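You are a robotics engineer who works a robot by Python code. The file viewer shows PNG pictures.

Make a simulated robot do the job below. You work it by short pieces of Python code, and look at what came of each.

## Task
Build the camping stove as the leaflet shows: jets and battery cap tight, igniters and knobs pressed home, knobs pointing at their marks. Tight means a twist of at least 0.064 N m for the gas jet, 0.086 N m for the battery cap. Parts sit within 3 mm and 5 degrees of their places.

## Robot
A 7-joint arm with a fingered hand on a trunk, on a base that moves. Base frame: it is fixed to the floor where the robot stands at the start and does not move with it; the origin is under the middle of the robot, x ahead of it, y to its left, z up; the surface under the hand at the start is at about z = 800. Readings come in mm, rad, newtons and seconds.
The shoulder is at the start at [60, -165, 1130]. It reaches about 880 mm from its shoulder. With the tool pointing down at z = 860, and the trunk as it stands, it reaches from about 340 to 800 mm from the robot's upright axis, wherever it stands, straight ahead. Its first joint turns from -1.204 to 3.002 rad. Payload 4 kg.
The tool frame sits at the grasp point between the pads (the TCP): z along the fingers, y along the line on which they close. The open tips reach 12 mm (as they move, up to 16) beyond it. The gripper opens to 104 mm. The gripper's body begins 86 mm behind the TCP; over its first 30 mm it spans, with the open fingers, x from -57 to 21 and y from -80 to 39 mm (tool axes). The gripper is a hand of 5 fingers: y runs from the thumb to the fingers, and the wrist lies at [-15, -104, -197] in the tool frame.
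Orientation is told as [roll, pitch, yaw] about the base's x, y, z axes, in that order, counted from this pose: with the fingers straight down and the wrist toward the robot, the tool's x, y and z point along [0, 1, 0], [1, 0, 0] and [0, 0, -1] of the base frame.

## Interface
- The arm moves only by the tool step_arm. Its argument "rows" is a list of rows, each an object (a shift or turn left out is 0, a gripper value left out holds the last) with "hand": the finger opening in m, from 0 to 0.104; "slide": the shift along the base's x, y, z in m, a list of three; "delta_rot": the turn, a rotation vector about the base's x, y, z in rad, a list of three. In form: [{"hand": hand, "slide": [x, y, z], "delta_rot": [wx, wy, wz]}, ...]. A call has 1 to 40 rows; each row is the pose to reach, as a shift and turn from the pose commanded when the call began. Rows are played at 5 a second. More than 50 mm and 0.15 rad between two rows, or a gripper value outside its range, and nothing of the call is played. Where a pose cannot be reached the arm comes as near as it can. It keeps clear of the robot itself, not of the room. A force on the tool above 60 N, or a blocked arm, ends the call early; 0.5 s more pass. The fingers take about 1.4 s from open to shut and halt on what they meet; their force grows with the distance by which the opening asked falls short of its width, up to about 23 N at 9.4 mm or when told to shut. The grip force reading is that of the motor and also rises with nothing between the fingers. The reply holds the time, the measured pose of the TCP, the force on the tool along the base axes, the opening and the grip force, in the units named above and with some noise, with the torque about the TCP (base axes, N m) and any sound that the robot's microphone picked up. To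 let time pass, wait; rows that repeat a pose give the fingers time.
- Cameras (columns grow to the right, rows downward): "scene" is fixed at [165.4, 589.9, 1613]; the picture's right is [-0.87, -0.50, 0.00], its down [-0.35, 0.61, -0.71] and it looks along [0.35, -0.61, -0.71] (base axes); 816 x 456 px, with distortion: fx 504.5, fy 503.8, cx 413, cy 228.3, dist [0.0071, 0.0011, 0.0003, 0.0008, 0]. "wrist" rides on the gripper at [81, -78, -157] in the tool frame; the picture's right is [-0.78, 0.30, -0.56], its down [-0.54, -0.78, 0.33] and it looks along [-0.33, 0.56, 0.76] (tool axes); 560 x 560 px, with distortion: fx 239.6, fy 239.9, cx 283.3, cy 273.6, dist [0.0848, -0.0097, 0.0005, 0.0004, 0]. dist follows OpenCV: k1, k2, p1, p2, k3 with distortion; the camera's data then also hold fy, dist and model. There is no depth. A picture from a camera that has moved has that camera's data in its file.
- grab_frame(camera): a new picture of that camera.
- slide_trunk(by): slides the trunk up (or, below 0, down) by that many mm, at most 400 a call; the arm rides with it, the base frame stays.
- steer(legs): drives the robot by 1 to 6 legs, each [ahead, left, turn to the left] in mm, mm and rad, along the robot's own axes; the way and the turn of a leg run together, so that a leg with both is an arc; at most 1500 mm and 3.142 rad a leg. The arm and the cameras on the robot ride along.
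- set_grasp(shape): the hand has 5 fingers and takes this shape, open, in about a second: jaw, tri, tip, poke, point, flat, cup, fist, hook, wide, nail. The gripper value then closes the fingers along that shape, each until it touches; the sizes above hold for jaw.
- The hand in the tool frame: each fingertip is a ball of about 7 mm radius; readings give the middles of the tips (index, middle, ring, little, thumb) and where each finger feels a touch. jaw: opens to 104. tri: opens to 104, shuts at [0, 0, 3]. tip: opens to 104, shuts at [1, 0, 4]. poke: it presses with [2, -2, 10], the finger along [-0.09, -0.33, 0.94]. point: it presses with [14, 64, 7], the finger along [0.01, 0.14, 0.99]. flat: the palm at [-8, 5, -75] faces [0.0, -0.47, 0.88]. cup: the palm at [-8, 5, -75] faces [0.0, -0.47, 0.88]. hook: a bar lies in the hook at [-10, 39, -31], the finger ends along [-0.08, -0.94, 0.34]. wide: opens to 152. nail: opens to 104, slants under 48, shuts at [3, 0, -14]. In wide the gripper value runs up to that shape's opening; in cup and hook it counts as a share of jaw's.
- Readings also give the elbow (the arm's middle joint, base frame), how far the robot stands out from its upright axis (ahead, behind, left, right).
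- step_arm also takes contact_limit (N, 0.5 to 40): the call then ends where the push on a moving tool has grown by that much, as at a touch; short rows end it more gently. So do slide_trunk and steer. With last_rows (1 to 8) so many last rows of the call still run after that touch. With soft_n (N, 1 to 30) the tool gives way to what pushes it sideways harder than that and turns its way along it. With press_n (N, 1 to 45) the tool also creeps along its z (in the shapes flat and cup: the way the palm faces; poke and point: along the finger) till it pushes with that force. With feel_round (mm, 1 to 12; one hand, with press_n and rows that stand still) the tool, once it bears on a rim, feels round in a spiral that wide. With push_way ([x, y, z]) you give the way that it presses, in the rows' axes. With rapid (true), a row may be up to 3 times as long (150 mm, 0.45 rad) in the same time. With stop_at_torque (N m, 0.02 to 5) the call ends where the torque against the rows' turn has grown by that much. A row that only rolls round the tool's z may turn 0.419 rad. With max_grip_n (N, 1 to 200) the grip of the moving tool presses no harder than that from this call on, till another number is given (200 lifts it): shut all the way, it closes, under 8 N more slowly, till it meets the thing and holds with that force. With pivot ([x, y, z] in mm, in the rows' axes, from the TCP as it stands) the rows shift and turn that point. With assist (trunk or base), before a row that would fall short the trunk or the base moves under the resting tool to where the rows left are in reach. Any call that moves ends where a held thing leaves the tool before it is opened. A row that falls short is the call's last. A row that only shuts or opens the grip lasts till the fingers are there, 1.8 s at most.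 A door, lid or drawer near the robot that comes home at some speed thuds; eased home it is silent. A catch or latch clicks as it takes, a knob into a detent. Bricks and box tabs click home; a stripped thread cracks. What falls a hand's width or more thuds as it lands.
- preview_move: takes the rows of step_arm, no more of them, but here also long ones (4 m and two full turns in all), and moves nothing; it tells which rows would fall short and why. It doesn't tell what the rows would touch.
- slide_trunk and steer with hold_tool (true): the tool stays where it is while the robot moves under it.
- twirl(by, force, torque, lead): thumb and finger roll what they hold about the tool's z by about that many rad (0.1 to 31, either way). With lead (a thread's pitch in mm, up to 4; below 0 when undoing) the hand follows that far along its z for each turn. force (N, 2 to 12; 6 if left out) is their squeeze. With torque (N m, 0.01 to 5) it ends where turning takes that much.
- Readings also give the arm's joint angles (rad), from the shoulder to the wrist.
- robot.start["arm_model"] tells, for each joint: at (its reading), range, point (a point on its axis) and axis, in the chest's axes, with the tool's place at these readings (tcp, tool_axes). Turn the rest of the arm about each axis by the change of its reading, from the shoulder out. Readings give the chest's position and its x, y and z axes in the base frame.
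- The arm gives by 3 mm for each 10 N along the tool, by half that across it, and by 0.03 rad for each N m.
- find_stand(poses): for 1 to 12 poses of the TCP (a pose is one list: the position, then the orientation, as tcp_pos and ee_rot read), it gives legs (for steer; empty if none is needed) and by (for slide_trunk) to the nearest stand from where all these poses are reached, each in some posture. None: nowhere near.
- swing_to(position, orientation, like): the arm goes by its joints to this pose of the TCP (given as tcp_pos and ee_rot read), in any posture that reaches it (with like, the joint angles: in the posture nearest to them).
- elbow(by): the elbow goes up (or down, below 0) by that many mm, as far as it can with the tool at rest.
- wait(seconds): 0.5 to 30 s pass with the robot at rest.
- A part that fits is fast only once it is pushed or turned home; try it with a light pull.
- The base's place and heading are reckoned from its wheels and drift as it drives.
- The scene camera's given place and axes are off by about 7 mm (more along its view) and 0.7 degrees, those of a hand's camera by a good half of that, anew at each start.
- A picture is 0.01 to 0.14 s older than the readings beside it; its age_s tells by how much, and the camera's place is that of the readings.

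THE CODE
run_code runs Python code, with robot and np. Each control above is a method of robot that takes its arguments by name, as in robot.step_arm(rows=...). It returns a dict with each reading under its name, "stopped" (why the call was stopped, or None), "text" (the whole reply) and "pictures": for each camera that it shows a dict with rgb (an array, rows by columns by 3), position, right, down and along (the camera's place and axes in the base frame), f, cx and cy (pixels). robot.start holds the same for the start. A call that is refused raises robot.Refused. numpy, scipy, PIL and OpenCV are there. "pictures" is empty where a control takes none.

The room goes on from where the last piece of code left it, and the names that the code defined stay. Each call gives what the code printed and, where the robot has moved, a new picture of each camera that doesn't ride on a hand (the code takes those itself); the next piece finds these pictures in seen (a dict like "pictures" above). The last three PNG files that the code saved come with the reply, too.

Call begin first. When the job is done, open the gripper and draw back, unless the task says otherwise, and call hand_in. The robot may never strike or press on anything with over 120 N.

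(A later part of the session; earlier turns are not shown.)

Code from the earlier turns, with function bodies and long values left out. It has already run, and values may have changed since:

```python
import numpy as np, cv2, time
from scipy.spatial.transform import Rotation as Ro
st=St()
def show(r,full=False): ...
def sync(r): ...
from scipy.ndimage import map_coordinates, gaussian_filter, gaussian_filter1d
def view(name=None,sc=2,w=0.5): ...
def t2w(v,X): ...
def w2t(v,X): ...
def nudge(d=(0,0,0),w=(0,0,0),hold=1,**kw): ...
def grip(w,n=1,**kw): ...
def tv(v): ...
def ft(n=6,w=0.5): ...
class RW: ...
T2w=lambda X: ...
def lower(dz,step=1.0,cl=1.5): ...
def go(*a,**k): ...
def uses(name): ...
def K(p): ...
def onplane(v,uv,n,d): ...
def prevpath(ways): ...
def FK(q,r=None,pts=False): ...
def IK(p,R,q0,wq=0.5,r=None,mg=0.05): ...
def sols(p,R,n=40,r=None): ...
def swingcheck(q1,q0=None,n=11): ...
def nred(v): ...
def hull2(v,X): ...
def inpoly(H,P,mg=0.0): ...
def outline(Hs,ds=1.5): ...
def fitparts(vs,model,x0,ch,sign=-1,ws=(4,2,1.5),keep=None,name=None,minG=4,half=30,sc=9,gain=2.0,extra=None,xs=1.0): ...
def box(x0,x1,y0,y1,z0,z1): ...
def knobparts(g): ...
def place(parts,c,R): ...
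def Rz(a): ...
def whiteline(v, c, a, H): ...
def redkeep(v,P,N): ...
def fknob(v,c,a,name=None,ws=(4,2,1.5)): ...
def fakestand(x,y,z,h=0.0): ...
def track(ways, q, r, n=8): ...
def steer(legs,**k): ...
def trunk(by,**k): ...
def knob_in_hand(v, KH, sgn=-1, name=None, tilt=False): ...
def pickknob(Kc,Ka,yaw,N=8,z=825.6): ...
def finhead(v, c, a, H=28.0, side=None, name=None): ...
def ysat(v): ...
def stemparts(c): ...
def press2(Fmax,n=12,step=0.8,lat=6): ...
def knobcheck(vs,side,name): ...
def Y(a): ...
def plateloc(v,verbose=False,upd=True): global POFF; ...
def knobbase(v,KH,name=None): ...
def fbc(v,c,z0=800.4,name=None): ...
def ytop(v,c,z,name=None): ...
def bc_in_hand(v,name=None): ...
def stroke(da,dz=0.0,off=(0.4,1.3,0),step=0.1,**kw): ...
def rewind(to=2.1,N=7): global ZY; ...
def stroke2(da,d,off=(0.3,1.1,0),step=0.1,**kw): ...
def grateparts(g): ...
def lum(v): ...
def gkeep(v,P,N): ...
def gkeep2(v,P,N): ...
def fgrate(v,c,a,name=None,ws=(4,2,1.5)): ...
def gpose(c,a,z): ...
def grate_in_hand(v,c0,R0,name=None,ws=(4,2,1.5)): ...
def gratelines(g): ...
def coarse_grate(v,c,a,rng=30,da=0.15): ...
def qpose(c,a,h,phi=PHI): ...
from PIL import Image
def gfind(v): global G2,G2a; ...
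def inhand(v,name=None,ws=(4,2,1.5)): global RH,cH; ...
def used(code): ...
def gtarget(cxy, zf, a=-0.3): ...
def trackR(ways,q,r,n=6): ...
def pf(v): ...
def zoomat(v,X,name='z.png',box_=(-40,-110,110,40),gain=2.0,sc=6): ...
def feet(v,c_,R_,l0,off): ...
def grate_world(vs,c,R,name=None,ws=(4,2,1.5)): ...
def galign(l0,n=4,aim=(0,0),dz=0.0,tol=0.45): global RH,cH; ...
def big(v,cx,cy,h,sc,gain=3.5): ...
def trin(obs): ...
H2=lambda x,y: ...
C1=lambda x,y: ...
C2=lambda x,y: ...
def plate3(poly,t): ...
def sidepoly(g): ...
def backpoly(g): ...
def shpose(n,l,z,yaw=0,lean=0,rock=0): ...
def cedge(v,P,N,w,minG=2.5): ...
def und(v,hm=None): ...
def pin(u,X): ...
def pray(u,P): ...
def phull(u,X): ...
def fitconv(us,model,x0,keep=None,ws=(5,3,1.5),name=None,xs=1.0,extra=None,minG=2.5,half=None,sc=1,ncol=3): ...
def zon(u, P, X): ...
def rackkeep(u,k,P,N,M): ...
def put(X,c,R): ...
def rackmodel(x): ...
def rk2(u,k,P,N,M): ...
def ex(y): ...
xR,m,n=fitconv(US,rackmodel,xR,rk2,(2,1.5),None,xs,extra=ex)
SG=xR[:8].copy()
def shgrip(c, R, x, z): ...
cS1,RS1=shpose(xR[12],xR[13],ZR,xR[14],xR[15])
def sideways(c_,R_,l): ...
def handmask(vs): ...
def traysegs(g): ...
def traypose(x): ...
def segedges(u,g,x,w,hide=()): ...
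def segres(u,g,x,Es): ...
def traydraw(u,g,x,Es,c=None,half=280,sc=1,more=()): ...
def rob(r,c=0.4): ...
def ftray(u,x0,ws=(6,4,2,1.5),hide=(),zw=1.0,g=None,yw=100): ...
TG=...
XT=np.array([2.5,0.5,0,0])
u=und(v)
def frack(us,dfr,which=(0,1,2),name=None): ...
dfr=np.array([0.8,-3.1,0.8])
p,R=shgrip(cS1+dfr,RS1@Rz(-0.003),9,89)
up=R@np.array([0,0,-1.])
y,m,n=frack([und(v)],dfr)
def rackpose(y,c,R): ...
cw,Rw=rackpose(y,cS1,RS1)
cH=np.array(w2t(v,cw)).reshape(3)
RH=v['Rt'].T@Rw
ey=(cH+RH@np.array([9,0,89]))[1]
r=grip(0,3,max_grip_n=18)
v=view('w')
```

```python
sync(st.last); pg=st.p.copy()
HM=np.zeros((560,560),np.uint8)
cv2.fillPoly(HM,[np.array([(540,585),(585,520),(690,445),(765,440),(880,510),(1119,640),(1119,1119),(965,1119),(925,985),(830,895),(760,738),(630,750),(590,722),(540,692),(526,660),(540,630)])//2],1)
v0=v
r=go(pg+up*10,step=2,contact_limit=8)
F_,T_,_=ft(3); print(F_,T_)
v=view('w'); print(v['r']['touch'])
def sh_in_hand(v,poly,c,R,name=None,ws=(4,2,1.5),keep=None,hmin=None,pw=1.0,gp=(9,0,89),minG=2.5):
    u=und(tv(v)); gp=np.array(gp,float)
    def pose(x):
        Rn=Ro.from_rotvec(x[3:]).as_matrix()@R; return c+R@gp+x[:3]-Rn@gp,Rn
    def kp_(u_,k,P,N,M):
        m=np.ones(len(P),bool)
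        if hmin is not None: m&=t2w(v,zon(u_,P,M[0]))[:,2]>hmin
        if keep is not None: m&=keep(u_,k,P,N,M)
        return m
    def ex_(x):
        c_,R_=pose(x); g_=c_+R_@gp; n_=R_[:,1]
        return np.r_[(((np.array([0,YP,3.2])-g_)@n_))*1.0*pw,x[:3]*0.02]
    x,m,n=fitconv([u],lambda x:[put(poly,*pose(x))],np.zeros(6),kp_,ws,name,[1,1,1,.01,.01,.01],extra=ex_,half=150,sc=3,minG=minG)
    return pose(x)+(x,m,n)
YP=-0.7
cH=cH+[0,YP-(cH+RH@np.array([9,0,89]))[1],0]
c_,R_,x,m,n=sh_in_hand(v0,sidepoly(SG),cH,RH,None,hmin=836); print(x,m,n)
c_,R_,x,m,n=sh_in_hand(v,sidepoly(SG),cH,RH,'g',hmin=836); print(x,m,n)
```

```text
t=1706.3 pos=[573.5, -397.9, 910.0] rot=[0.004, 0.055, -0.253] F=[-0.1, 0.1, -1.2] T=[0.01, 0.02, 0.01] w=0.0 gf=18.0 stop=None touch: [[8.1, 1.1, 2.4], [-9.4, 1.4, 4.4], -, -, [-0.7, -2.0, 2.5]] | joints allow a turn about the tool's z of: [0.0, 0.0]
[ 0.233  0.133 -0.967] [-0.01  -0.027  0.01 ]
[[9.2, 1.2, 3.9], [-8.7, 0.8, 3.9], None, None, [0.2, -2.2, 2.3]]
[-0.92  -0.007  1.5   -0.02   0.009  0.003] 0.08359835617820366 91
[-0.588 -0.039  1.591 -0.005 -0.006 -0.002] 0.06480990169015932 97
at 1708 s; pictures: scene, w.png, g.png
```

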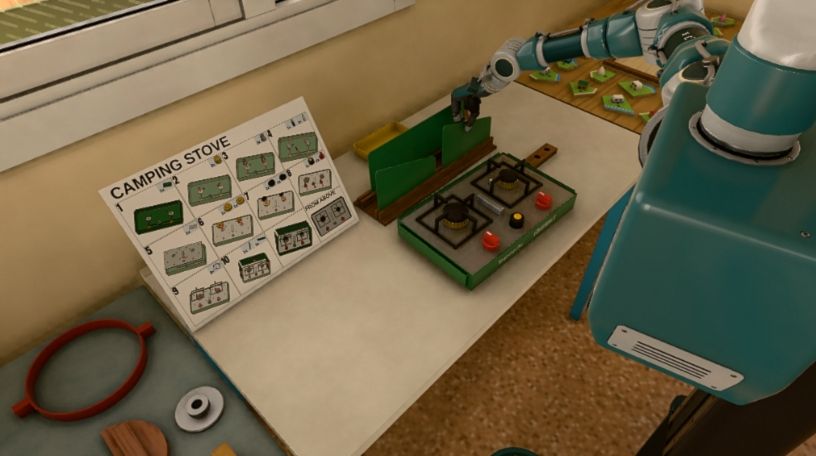

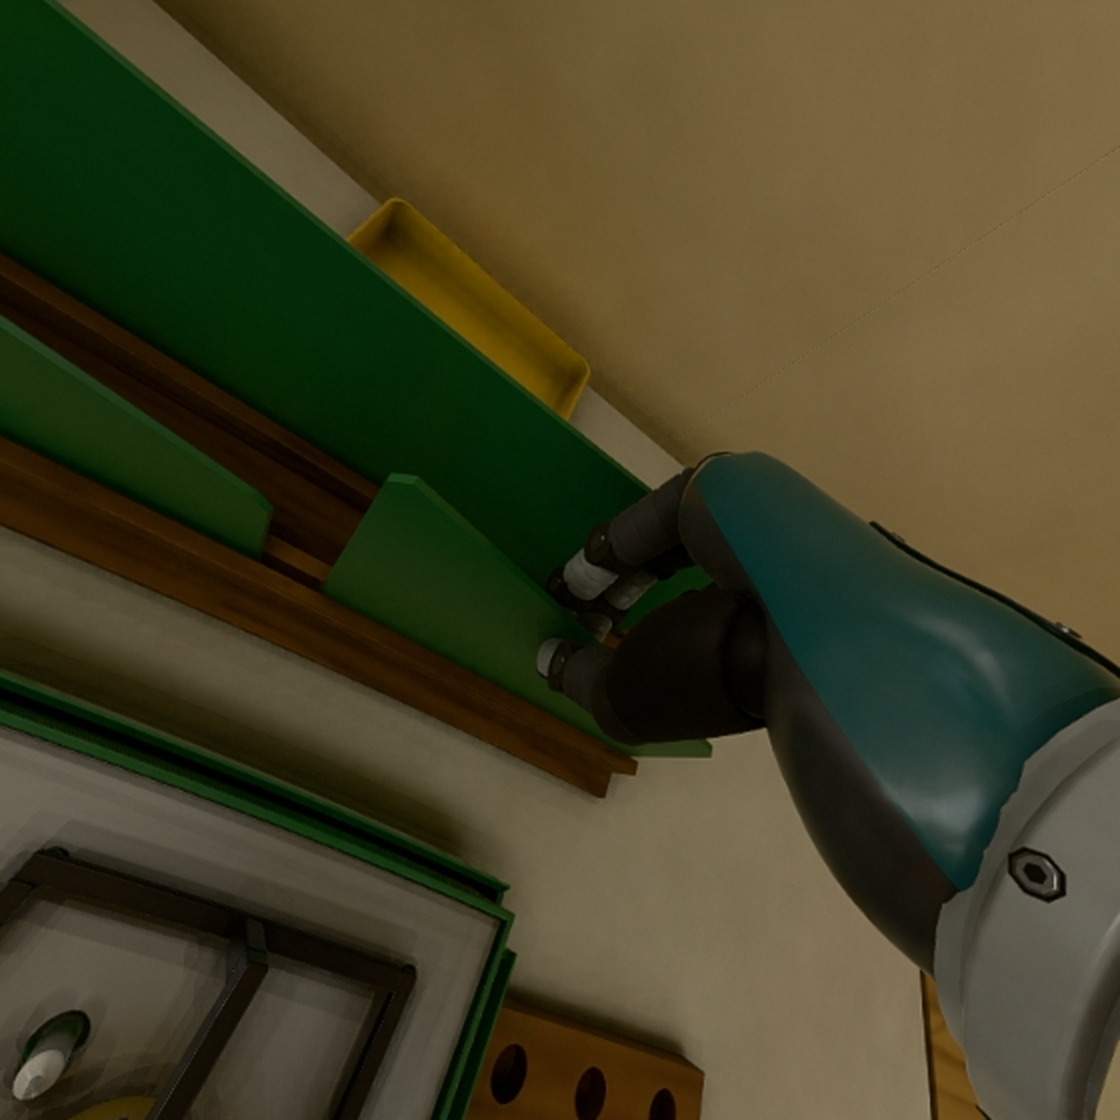

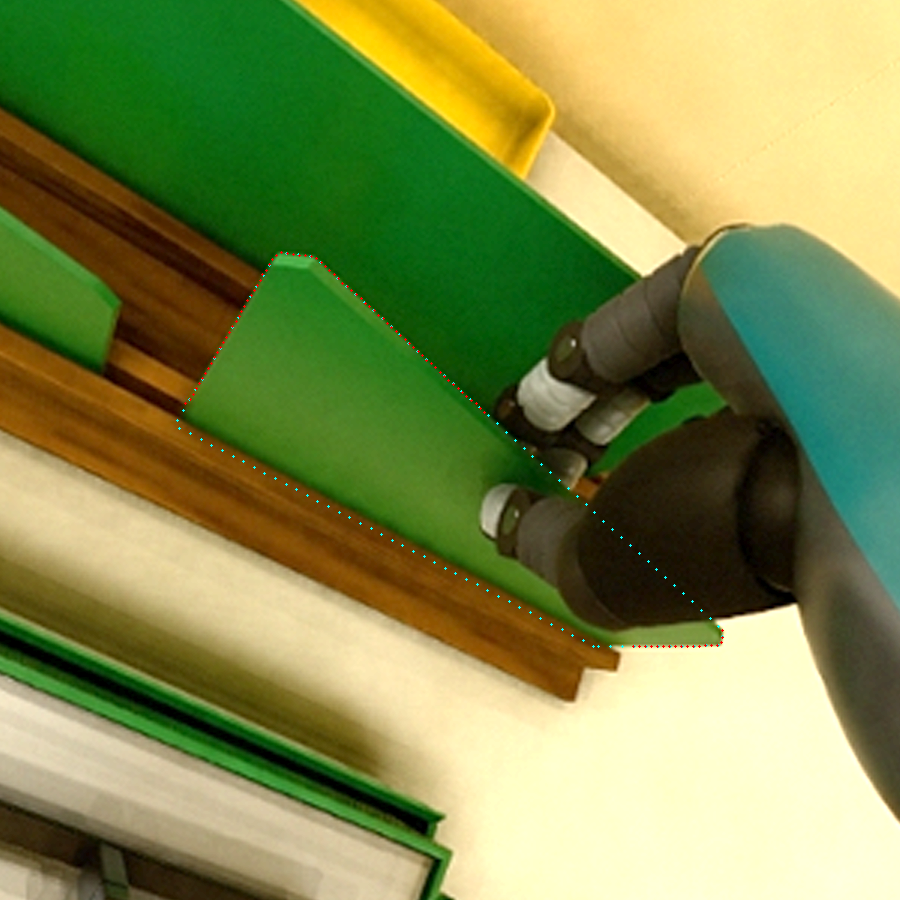

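```python
cH,RH=c_,R_
r=go(pg+up*35,step=4,contact_limit=5); assert not r['stopped']
go(pg+[0,0,105],step=12)
ways=[(T2w([90,-175,1005]),Y(-0.55)),(T2w([30,-185,1005]),Y(-1.2)),(T2w([-14,-200,1005]),Y(-1.87))]
t_=prevpath(ways); assert 'every row' in t_
for p_,R_ in ways: go(p_,R_,step=14,rstep=0.08)
vA=view('w'); print(vA['r']['touch'],vA['r']['mean force'])
c_,R_,x,m,n=sh_in_hand(vA,sidepoly(SG),cH,RH,'g',hmin=vA['p'][2]-75); print(x,m,n)
```

```text
t=1710.2 pos=[574.7, -398.1, 935.6] rot=[-0.002, 0.06, -0.254] F=[-0.1, 0.6, -0.5] T=[0.01, -0.01, -0.04] w=0.0 gf=18.2 stop=None touch: [[9.7, 1.1, 3.8], [-9.3, 0.5, 2.4], -, -, [-0.5, -1.8, 2.4]] | joints allow a turn about the tool's z of: [2.269, 0.0]
t=1711.8 pos=[572.0, -397.1, 1006.7] rot=[-0.002, 0.06, -0.254] F=[-0.2, 0.5, -0.9] T=[-0.02, 0.02, 0.01] w=0.0 gf=17.7 stop=None touch: [[8.2, 0.5, 4.4], [-7.8, 1.3, 3.1], -, -, [0.3, -2.0, 2.8]] | joints allow a turn about the tool's z of: [2.269, -1.222]
every row is in reach
t=1714.3 pos=[478.1, -421.6, 1003.4] rot=[-0.004, 0.007, -0.551] F=[0.5, -0.3, -0.1] T=[0.04, 0.0, 0.0] w=0.0 gf=17.9 stop=None touch: [[8.2, 0.2, 4.7], [-8.5, 0.9, 2.6], -, -, [-0.1, -1.3, 3.3]] | joints allow a turn about the tool's z of: [3.142, -0.175]
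t=1716.4 pos=[416.5, -414.7, 1004.9] rot=[-0.005, -0.001, -1.206] F=[0.1, 0.1, -1.0] T=[0.0, -0.01, -0.02] w=0.0 gf=18.1 stop=None touch: [[7.8, 0.9, 4.9], [-8.6, 0.9, 3.1], -, -, [0.0, -2.0, 3.3]] | joints allow a turn about the tool's z of: [1.92, -0.873]
t=1718.6 pos=[370.3, -415.2, 1005.2] rot=[-0.012, 0.002, -1.871] F=[0.4, 0.2, -1.3] T=[-0.02, 0.03, -0.01] w=0.0 gf=18.1 stop=None touch: [[7.6, 1.5, 4.4], [-8.8, 0.6, 2.5], -, -, [-0.5, -2.5, 2.4]] | joints allow a turn about the tool's z of: [1.222, -1.396]
[[7.8, 2.4, 3.8], [-7.9, 0.8, 3.1], None, None, [-0.5, -1.9, 3.1]] [-0.11, 0.0, -1.17]
[-0.429 -0.252  0.04   0.066 -0.008  0.025] 0.06741198749944524 104
at 1719 s; pictures: scene, w.png, g.png
```

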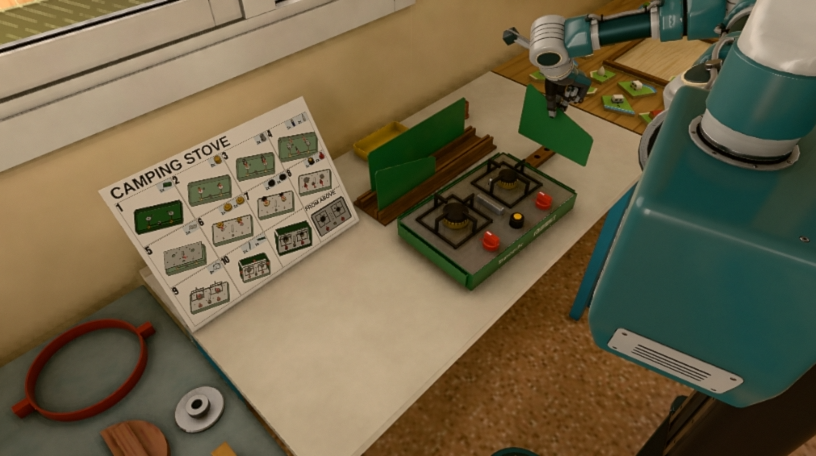

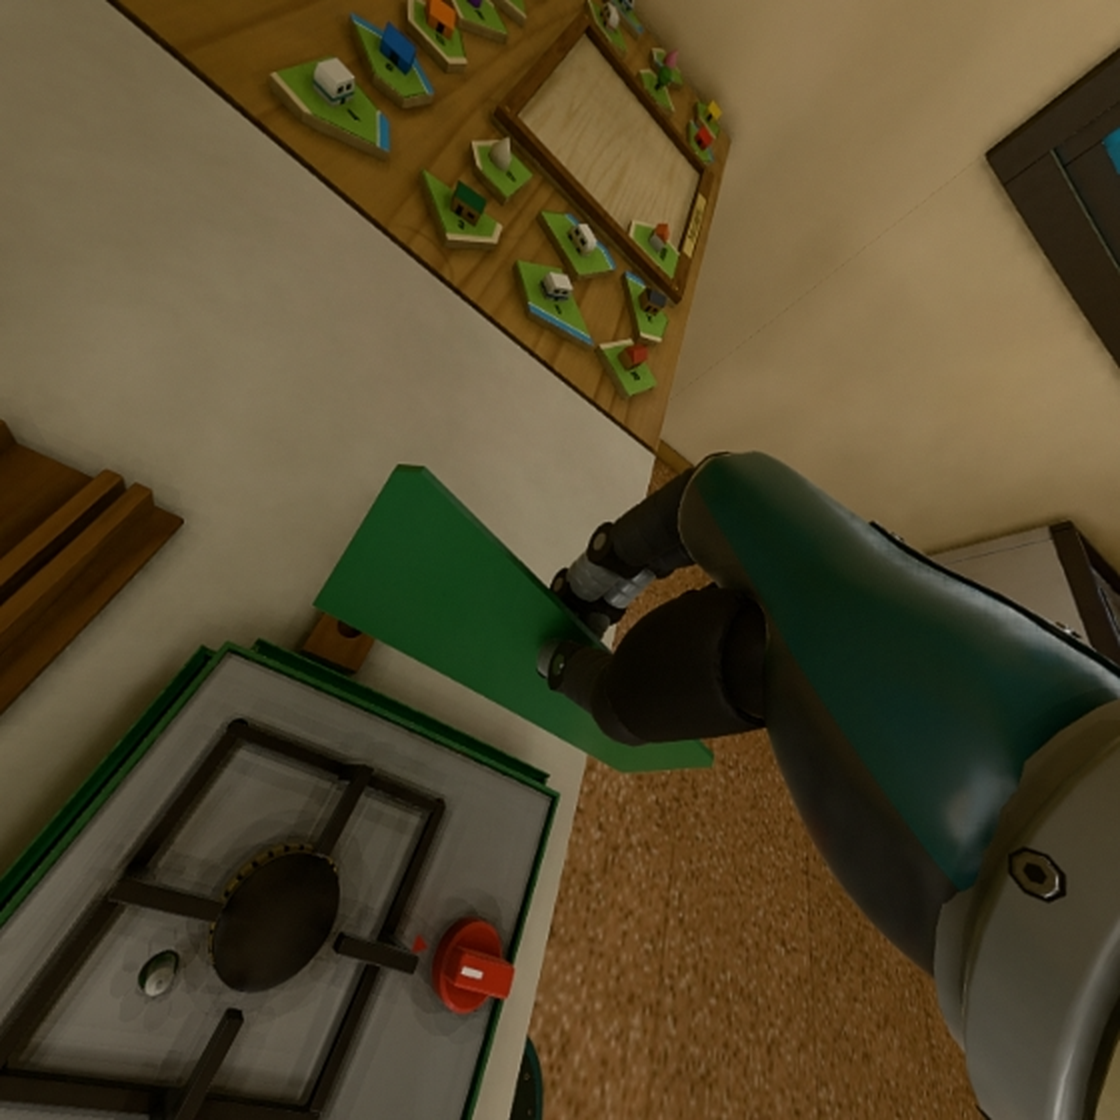

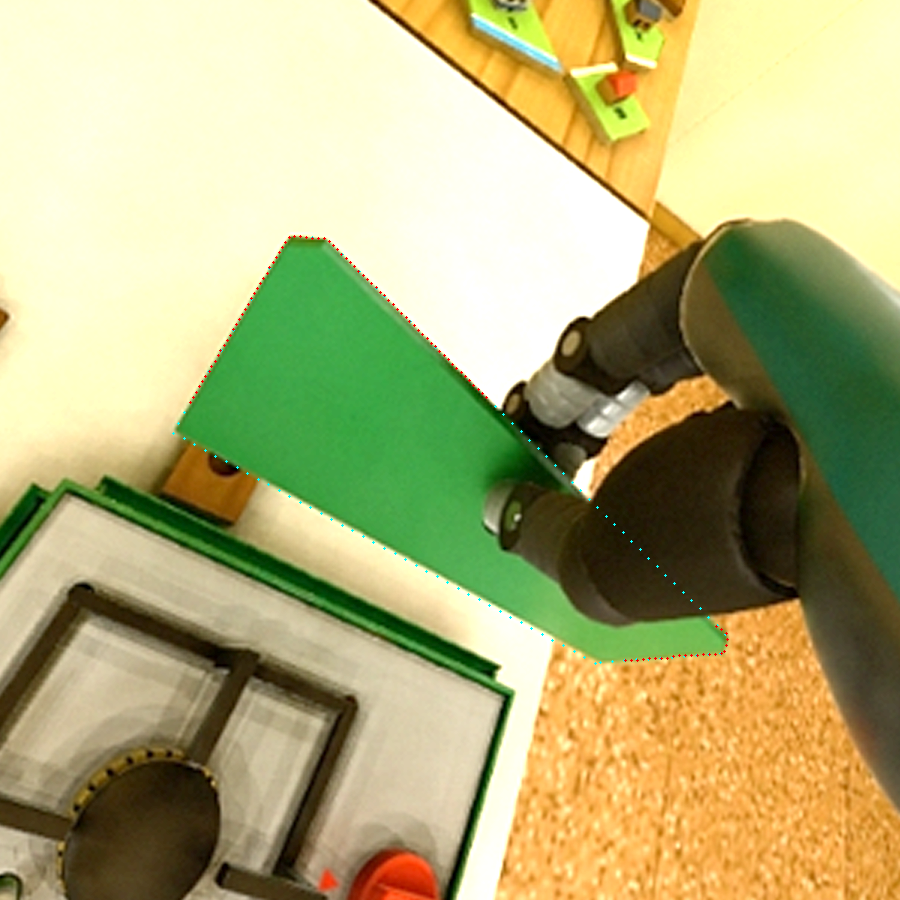

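```python
cH,RH=c_,R_
u=und(tv(vA)); gp=np.array([9,0,89.])
def pose_(x):
    Rn=Ro.from_rotvec(x[3:6]).as_matrix()@RH; return cH+RH@gp+x[:3]-Rn@gp,Rn
def mod_(x):
    g=SG.copy(); g[1]+=x[6]; g[2]+=x[6]+x[7]; return [put(sidepoly(g)-[0,0,x[6]],*pose_(x))]
x,m,n=fitconv([u],mod_,np.zeros(8),None,(3,2,1.5),'g',[1,1,1,.01,.01,.01,1,1],extra=lambda x:np.r_[x[1]*0.3,x[7]*0.3],half=150,sc=3); print(x,m,n)
c_,R_,x,m,n=sh_in_hand(vA,sidepoly(SG),cH,RH,None); print(x,m,n)
print(c_+R_@gp, Ro.from_matrix(R_@np.diag([1,-1,-1.])).as_rotvec())
Xw=t2w(vA,put(sidepoly(SG),c_,R_))
xt,Es,m,n=ftray(und(vA),XT,hide=[Xw],zw=1.5); print(xt,m,n)
def rep(v,c,R,xt,L):
    ct,Rt_=traypose(xt); out=[]
    for s in(1,-1):
        X=Rt_.T@(t2w(v,c+R@np.array([s*L/2,0,0]))[0]-ct); out.append(X)
    upv=Rt_.T@v['Rt']@R[:,2]
    print('  +end',out[0],' -end',out[1],' up',upv); return np.array(out),upv
rep(vA,c_,R_,xt,190)
```

```text
[-0.073 -0.208 -0.668  0.002 -0.001 -0.004 -2.85  -0.803] 0.09103228961033594 192
[-0.045 -0.409 -1.211 -0.009  0.    -0.002] 0.09744064335066938 195
[-2.618 -1.401  2.941] [ 0.049 -0.017  0.028]
[ 2.428  1.303 -0.001 -0.321] 0.10081588921603665 460
  +end [  87.984 -199.028  911.175]  -end [-101.872 -194.273  916.836]  up [ 0.028 -0.051  0.998]
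at 1719 s; pictures: g.png
```

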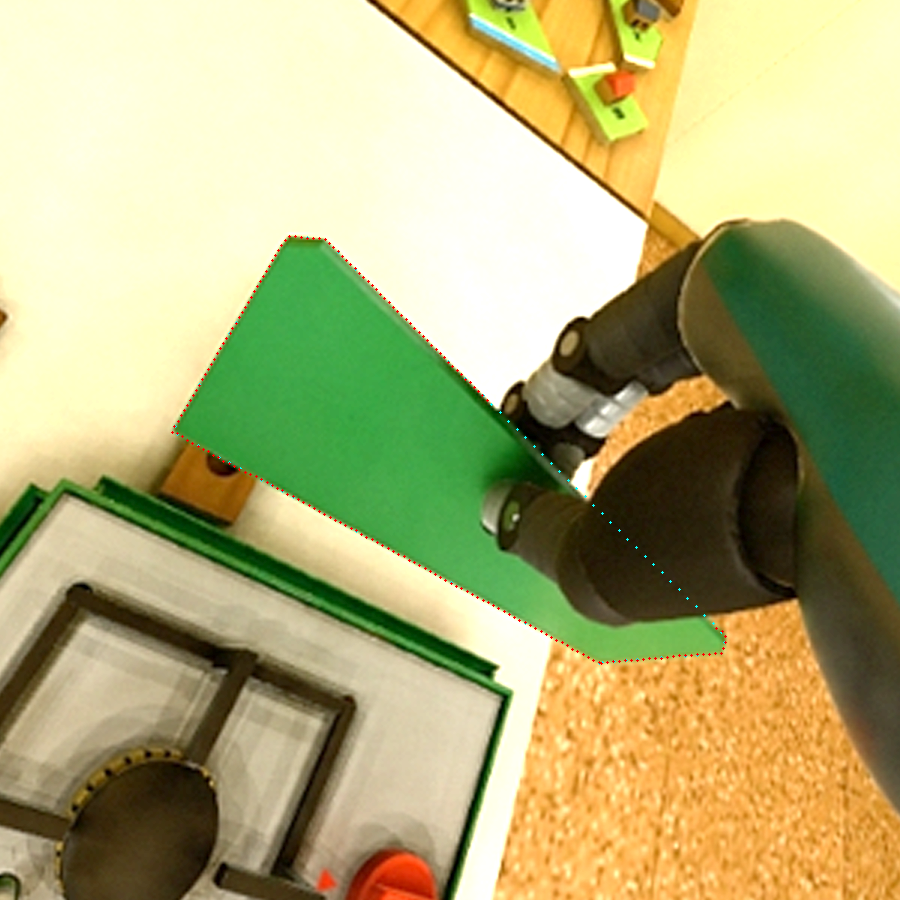

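```python
SG0=SG.copy(); SG[1]-=1.7; SG[2]-=2.1
SP=sidepoly(SG); GP=(9,0,87.3)
cH=c_+R_@np.array([0,0,1.7]); RH=R_
cH,RH,x,m,n=sh_in_hand(vA,SP,cH,RH,None,gp=GP); print(x,m,n); XT=xt; rep(vA,cH,RH,XT,190)
def shmeas(poly,L,name=None,hmin=None,ws=(3,2,1.5),w=0.5,keep=None):
    global cH,RH,XT
    v=view(w=w)
    cH,RH,x,m,n=sh_in_hand(v,poly,cH,RH,None,ws,gp=GP,hmin=hmin,keep=keep)
    Xw=t2w(v,put(poly,cH,RH)); u=und(v)
    XT,Es,m2,n2=ftray(u,XT,(3,2,1.5),hide=[Xw],zw=1.5)
    print('fit',x,round(m,2),n,'tray',XT,round(m2,2),n2,'F',v['r']['mean force'])
    ends,upv=rep(v,cH,RH,XT,L)
    if name:
        P=outline([phull(u,Xw)],4)[0]; Pm=pin(u,t2w(v,cH))[0]
        Image.fromarray(traydraw(u,TG,XT,[],Pm+[10,-10],130,4,[(P,(255,255,0))])).save(name+'.png')
    return v,ends,upv
def shmove(v,tgt,ang,frac=1.0,**kw):
    # bring the shield's bottom centre to tgt (tray coords), upright, local x at angle ang in the tray frame
    ct,Rt_=traypose(XT); Rd=Rt_@Rz(ang); cd=Rt_@np.array(tgt,float)+ct
    Rtool=Rd@RH.T; ptool=cd-Rtool@cH
    return ptool-v['p'],Ro.from_matrix(Rtool@v['Rt'].T).as_rotvec()
d,w=shmove(vA,[0,-183.3,875],0); print(d,w)
sync(st.last); go(st.p+d,Ro.from_rotvec(w).as_matrix()@st.R,step=6)
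v,ends,upv=shmeas(SP,190)
d,w=shmove(v,[0,-183.3,862],0); print(d,w)
r=nudge(d/2,w/2,hold=0,contact_limit=2); r=nudge(d/2,w/2,hold=1,contact_limit=2)
v,ends,upv=shmeas(SP,190,'g')
```

```text
[ 0.008  0.276  0.61   0.008 -0.002 -0.   ] 0.09386185107875633 195
  +end [  87.895 -198.668  912.155]  -end [-101.953 -193.975  918.145]  up [ 0.03  -0.059  0.998]
[  9.68   16.552 -39.536] [-0.065 -0.012  0.026]
t=1721.1 pos=[381.8, -398.7, 965.4] rot=[0.025, -0.059, -1.851] F=[0.7, 0.9, -0.6] T=[0.01, 0.03, 0.02] w=0.0 gf=17.7 stop=None touch: [[7.8, 0.2, 4.0], [-8.4, 1.3, 3.2], -, -, [-0.3, -2.4, 3.1]] | joints allow a turn about the tool's z of: [1.047, -1.571]
fit [-0.045  0.088  0.489  0.026  0.    -0.007] 0.11 196 tray [ 2.661  0.59  -0.001  0.249] 0.1 351 F [0.17, 0.09, -0.88]
  +end [  95.919 -180.462  874.534]  -end [ -94.078 -180.676  873.472]  up [-0.006 -0.026  1.   ]
[ -0.492  -0.193 -12.018] [-0.024  0.013 -0.001]
fit [-0.274  0.509 -0.201  0.031  0.008 -0.019] 0.1 197 tray [ 1.955  0.71  -0.003 -0.256] 0.1 338 F [0.04, 0.25, -0.88]
  +end [  94.509 -179.835  862.919]  -end [ -95.449 -183.75   862.089]  up [-0.004 -0.028  1.   ]
at 1724 s; pictures: scene, g.png
```

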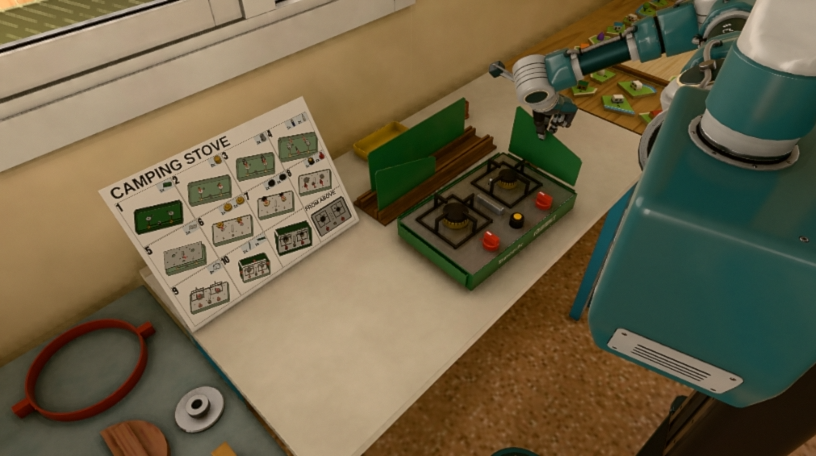

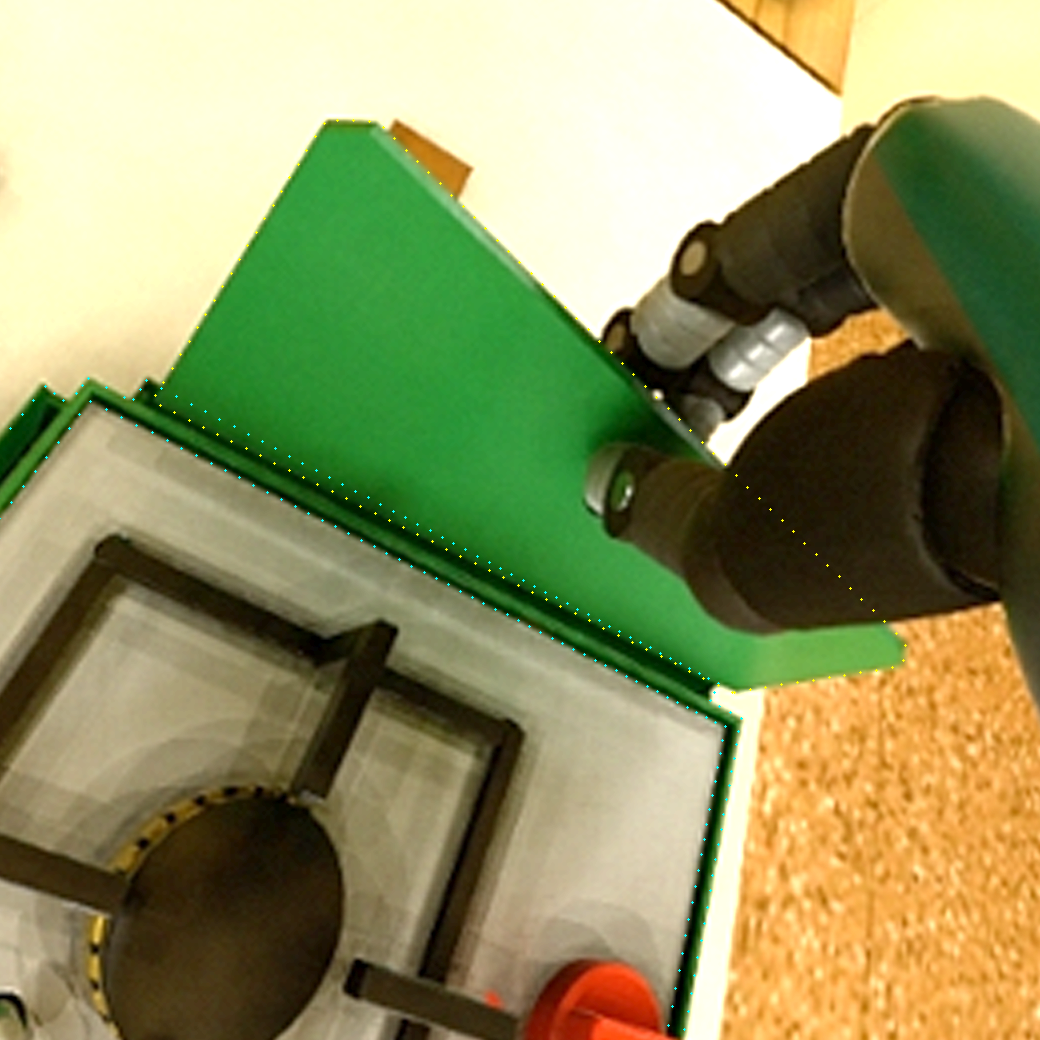

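```python
for i in range(2): v,ends,upv=shmeas(SP,190); print(v['r']['touch'])
def shfix(v,ends,tgt,ang,zfix=True,ytol=0.003):
    # shift and yaw (and rock) only
    ct,Rt_=traypose(XT); mid=ends.mean(0); ax=(ends[0]-ends[1]); ax/=np.linalg.norm(ax)
    ey=(ang-np.arctan2(ax[1],ax[0])+np.pi)%(2*np.pi)-np.pi
    w=np.array([0,0,ey if abs(ey)>ytol else 0.])
    if abs(ax[2])>0.006: w=w+np.cross(ax,[ax[0],ax[1],0])
    w=Rt_@w; pm=Rt_@mid+ct
    return Rt_@(np.array(tgt,float)-mid)-np.cross(w,pm-v['p']),w
d,w=shfix(v,ends,[0,-183.3,856],0); print(d,w)
r=nudge(d,w,hold=2,contact_limit=2)
v,ends,upv=shmeas(SP,190,'g')
```

```text
fit [-0.023 -0.463 -1.281  0.008  0.001 -0.012] 0.17 197 tray [ 2.003  0.669 -0.003 -0.254] 0.1 340 F [-0.1, -0.21, -0.61]
  +end [  94.452 -177.456  864.193]  -end [ -95.445 -183.645  863.318]  up [-0.003 -0.036  0.999]
[[8.7, 1.1, 2.9], [-9.8, 0.7, 3.0], None, None, [-0.8, -1.4, 2.6]]
fit [-0.735  1.023  3.573  0.029 -0.022  0.03 ] 0.1 200 tray [ 1.968  0.664 -0.003 -0.24 ] 0.1 335 F [-0.37, 0.13, -0.89]
  +end [  92.192 -178.907  859.135]  -end [ -97.786 -179.181  862.018]  up [ 0.015 -0.065  0.998]
[[9.1, 1.2, 2.8], [-12.5, 0.9, 3.0], None, None, [-1.3, -2.5, 3.6]]
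[ 0.051 -4.477 -4.366] [-0.005 -0.014  0.   ]
fit [ 0.813  1.557  4.43   0.032  0.012 -0.001] 0.13 196 tray [ 2.046 -0.04  -0.003  0.714] 0.1 326 F [0.12, 0.0, -1.07]
  +end [  96.846 -181.232  852.947]  -end [ -93.146 -182.286  851.611]  up [-0.006 -0.099  0.995]
at 1726 s; pictures: scene, g.png
```

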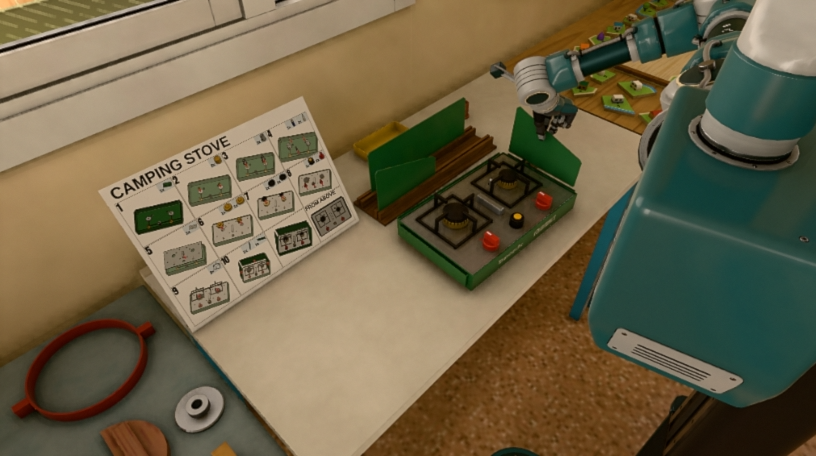

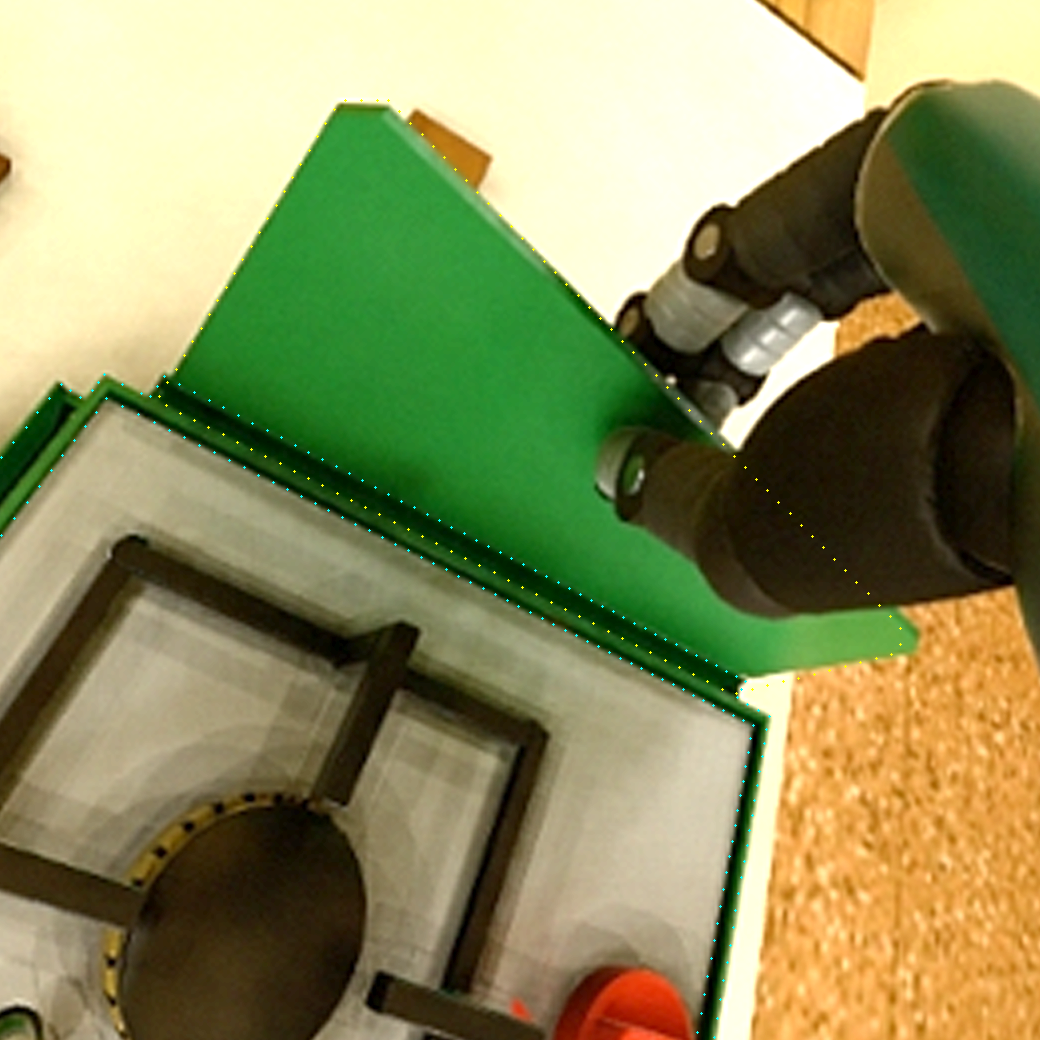

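```python
def cedge(v,P,N,w,minG=2.5):
    s=np.arange(-w,w+.01,0.1); xy=P[:,None]+s[None,:,None]*N[:,None]; G=0
    im=np.sqrt(v['rgb'].astype(float)+2)*16
    for k in range(3):
        G=G+(gaussian_filter1d(map_coordinates(im[...,k],[xy[...,1],xy[...,0]],order=1,mode='nearest'),6,axis=1,order=1,mode='nearest')*10)**2
    G=np.sqrt(G); i=G.argmax(1); ok=(G.max(1)>minG)&(i>2)&(i<len(s)-3)
    if v.get('first') is not None:
        pk=(G[:,1:-1]>G[:,:-2])&(G[:,1:-1]>=G[:,2:])&(G[:,1:-1]>9); has=pk.any(1); j=pk.argmax(1)+1
        sel=(N@v['first']>0.9); i=np.where(sel,j,i); ok=np.where(sel,has&(j>2)&(j<len(s)-3),ok)
    return xy[np.arange(len(P)),i],ok
def sh_in_hand(v,poly,c,R,name=None,ws=(4,2,1.5),keep=None,hmin=None,pw=2.0,gp=(9,0,89),minG=2.5,zw=0.02):
    u=und(tv(v)); gp=np.array(gp,float)
    e=np.diff(pin(u,put(np.array([[60,0,0],[0,0,0.]]),c,R)),axis=0)[0]; e/=np.linalg.norm(e); u['first']=np.array([-e[1],e[0]])
    def pose(x):
        Rn=Ro.from_rotvec(x[3:]).as_matrix()@R; return c+R@gp+x[:3]-Rn@gp,Rn
    def kp_(u_,k,P,N,M):
        m=np.ones(len(P),bool)
        if hmin is not None: m&=t2w(v,zon(u_,P,M[0]))[:,2]>hmin
        if keep is not None: m&=keep(u_,k,P,N,M)
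        return m
    def ex_(x):
        c_,R_=pose(x); g_=c_+R_@gp; n_=R_[:,1]
        return np.r_[np.full(16,((np.array([0,YP,3.2])-g_)@n_)*pw/4),np.repeat(x[:3]*zw/4,16)]
    x,m,n=fitconv([u],lambda x:[put(poly,*pose(x))],np.zeros(6),kp_,ws,name,[1,1,1,.01,.01,.01],extra=ex_,half=150,sc=3,minG=minG)
    return pose(x)+(x,m,n)
YP=-1.0
cA=c_+R_@np.array([0,0,1.7]); RA=R_.copy()
cA,RA,x,m,n=sh_in_hand(vA,SP,cA,RA,None,gp=GP); print(x,m,n,cA+RA@np.array(GP),Ro.from_matrix(RA@np.diag([1,-1,-1.])).as_rotvec())
cH,RH,x,m,n=sh_in_hand(v,SP,cA,RA,'g',(7,5,3,2,1.5),gp=GP); print(x,m,n,cH+RH@np.array(GP),Ro.from_matrix(RH@np.diag([1,-1,-1.])).as_rotvec())
ends,upv=rep(v,cH,RH,XT,190)
```

```text
[ 0.007  0.261  0.591  0.008 -0.001 -0.   ] 0.01583327615868768 255 [-2.61  -1.139  3.532] [ 0.057 -0.019  0.028]
[-0.339  0.385  0.538  0.054  0.006 -0.018] 0.09630343979634226 258 [-2.949 -0.755  4.07 ] [ 0.111 -0.014  0.009]
  +end [  97.107 -184.096  859.368]  -end [ -92.86  -186.554  856.811]  up [-0.013 -0.026  1.   ]
at 1726 s; pictures: g.png
```

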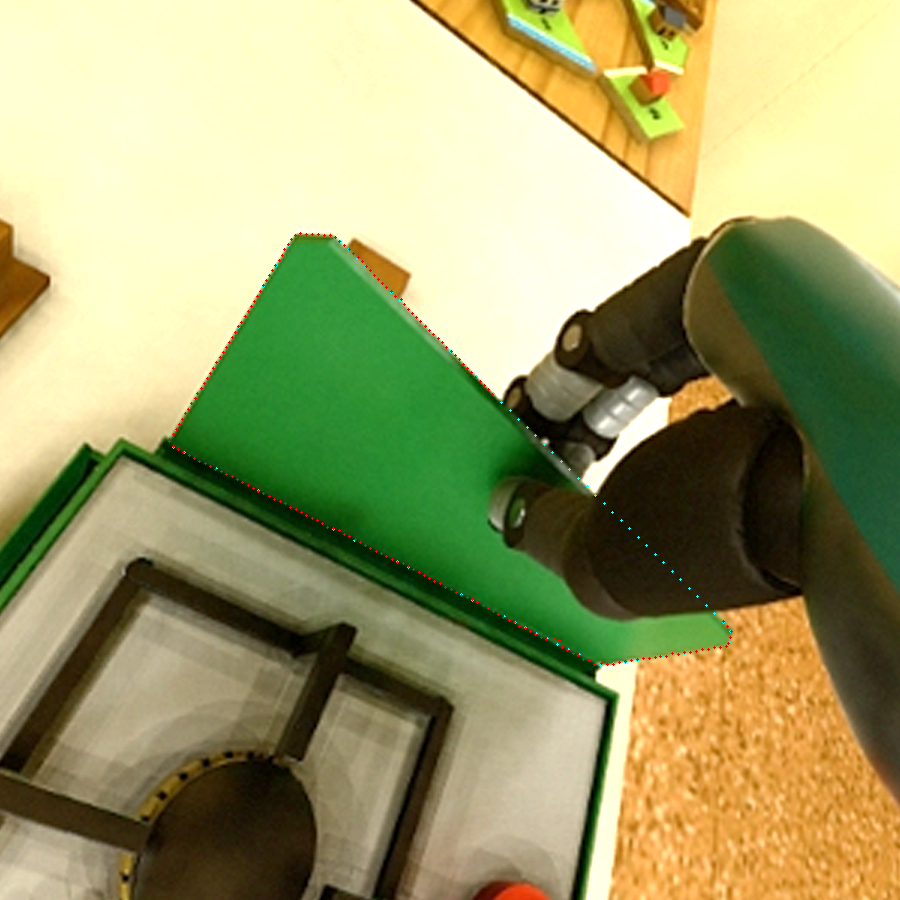

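```python
for i in range(3):
    d,w=shfix(v,ends,[0,-183.3,855.5],0); print('move',d,w)
    if np.abs(d[:2]).max()<0.5 and np.abs(w).max()<0.005 and i>0: break
    r=nudge(d,w,hold=2,contact_limit=2)
    v,ends,upv=shmeas(SP,190,'g')
```

```text
move [-0.313  2.091 -2.733] [ 0.004  0.013 -0.013]
fit [ 0.    -0.101 -0.496 -0.005 -0.001 -0.001] 0.09 257 tray [ 2.082  0.35  -0.002  0.138] 0.1 330 F [-0.28, 0.22, -0.79]
  +end [  94.68  -183.673  855.671]  -end [ -95.317 -184.679  855.624]  up [-0.   -0.02  1.  ]
move [ 0.535  0.685 -0.147] [ 0.     0.    -0.005]
fit [ 0.016 -0.023 -0.086 -0.011  0.     0.005] 0.09 243 tray [ 2.444  0.493 -0.002  0.14 ] 0.1 333 F [-0.04, 0.31, -0.38]
  +end [  95.308 -183.727  855.521]  -end [ -94.692 -183.745  855.419]  up [-0.001 -0.011  1.   ]
move [-0.164  0.508  0.03 ] [0. 0. 0.]
fit [ 0.    -0.01  -0.015 -0.006 -0.     0.003] 0.09 238 tray [ 2.472  0.515 -0.002  0.13 ] 0.1 333 F [-0.16, 0.21, -0.82]
  +end [  95.316 -184.547  855.566]  -end [ -94.682 -183.939  855.41 ]  up [-0.001 -0.005  1.   ]
at 1730 s; pictures: scene, g.png
```

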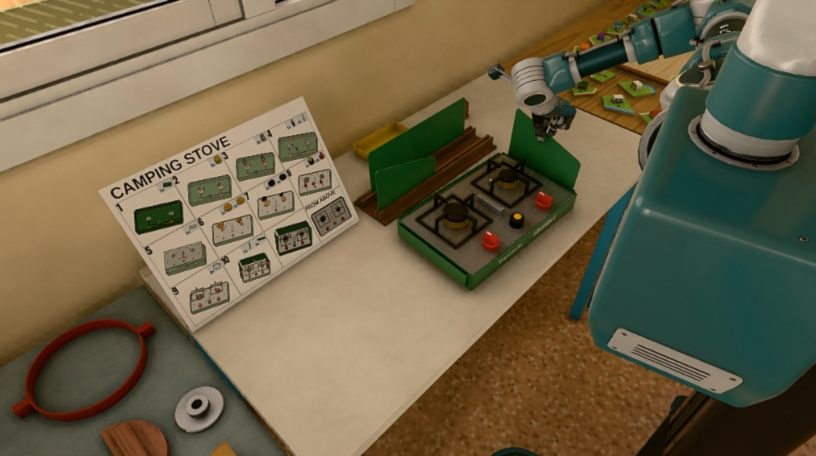

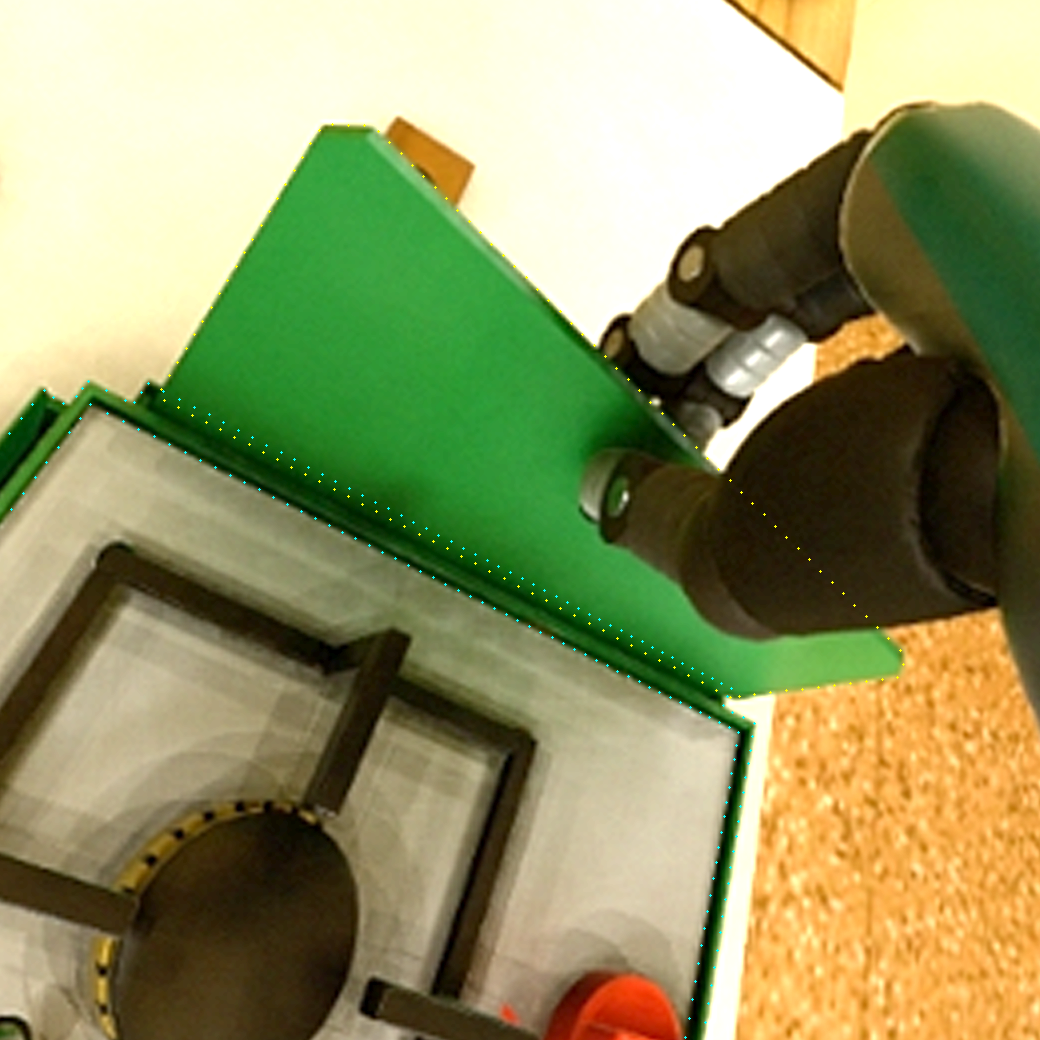

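```python
r=nudge(Rz(-0.3)@np.array([-0.2,1.0,-1.5]),hold=1,contact_limit=2); sync(r)
r=lower(11.5,step=1.0,cl=1.6)
def shin(poly,L,name='g'):
    global cH,RH,XT
    v=view('w')
    cH,RH,x,m,n=sh_in_hand(v,poly,cH,RH,None,(3,2,1.5),gp=GP,hmin=862,zw=0.3)
    Xw=t2w(v,put(poly,cH,RH)); u=und(v)
    XT,Es,m2,n2=ftray(u,XT,(2,1.5),hide=[Xw[Xw[:,2]>0]*[1,1,0]+np.maximum(Xw[:,2:],851)*[0,0,1]],zw=1.5)
    print('fit',x,round(m,2),n,'tray',XT,round(m2,2),n2,'F',v['r']['mean force'],v['r']['torque'])
    ends,upv=rep(v,cH,RH,XT,L)
    P=outline([phull(u,Xw)],4)[0]; Pm=pin(u,t2w(v,cH))[0]
    Image.fromarray(traydraw(u,TG,XT,[],Pm+[10,-10],130,4,[(P,(255,255,0))])).save(name+'.png')
    return v,ends,upv
v,ends,upv=shin(SP,190)
```

```text
t=1731.9 pos=[380.4, -399.7, 944.6] rot=[0.015, -0.085, -1.859] F=[0.6, 0.2, -1.5] T=[0.02, -0.01, 0.03] w=0.0 gf=18.1 stop=stopped in row 3: the force on the tool changed by as much as was asked; the commanded pose now lies on the row's line, as far along as the tool got touch: [[7.9, 1.1, 3.1], [-8.5, 0.9, 3.0], -, -, [0.0, -1.8, 2.9]] | joints allow a turn about the tool's z of: [1.047, -6.283] | stopped in row 3: the force on the tool changed by as much as was asked; the commanded pose now lies on the row's line, as far along as the tool got
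[380.4, -399.7, 944.6] [0.6, 0.2, -1.5] stopped in row 3: the force on the tool changed by as much as was asked; the commanded pose now lies on the row's line, as far along as the tool got
fit [-0.059 -0.006  0.186  0.02   0.008 -0.005] 0.06 170 tray [ 2.248  1.121 -0.002  0.695] 0.1 334 F [0.09, -0.17, -0.45] [0.01, -0.01, -0.02]
  +end [  95.847 -181.429  853.573]  -end [ -94.145 -181.91   851.958]  up [-0.008 -0.025  1.   ]
at 1732 s; pictures: scene, w.png, g.png
```

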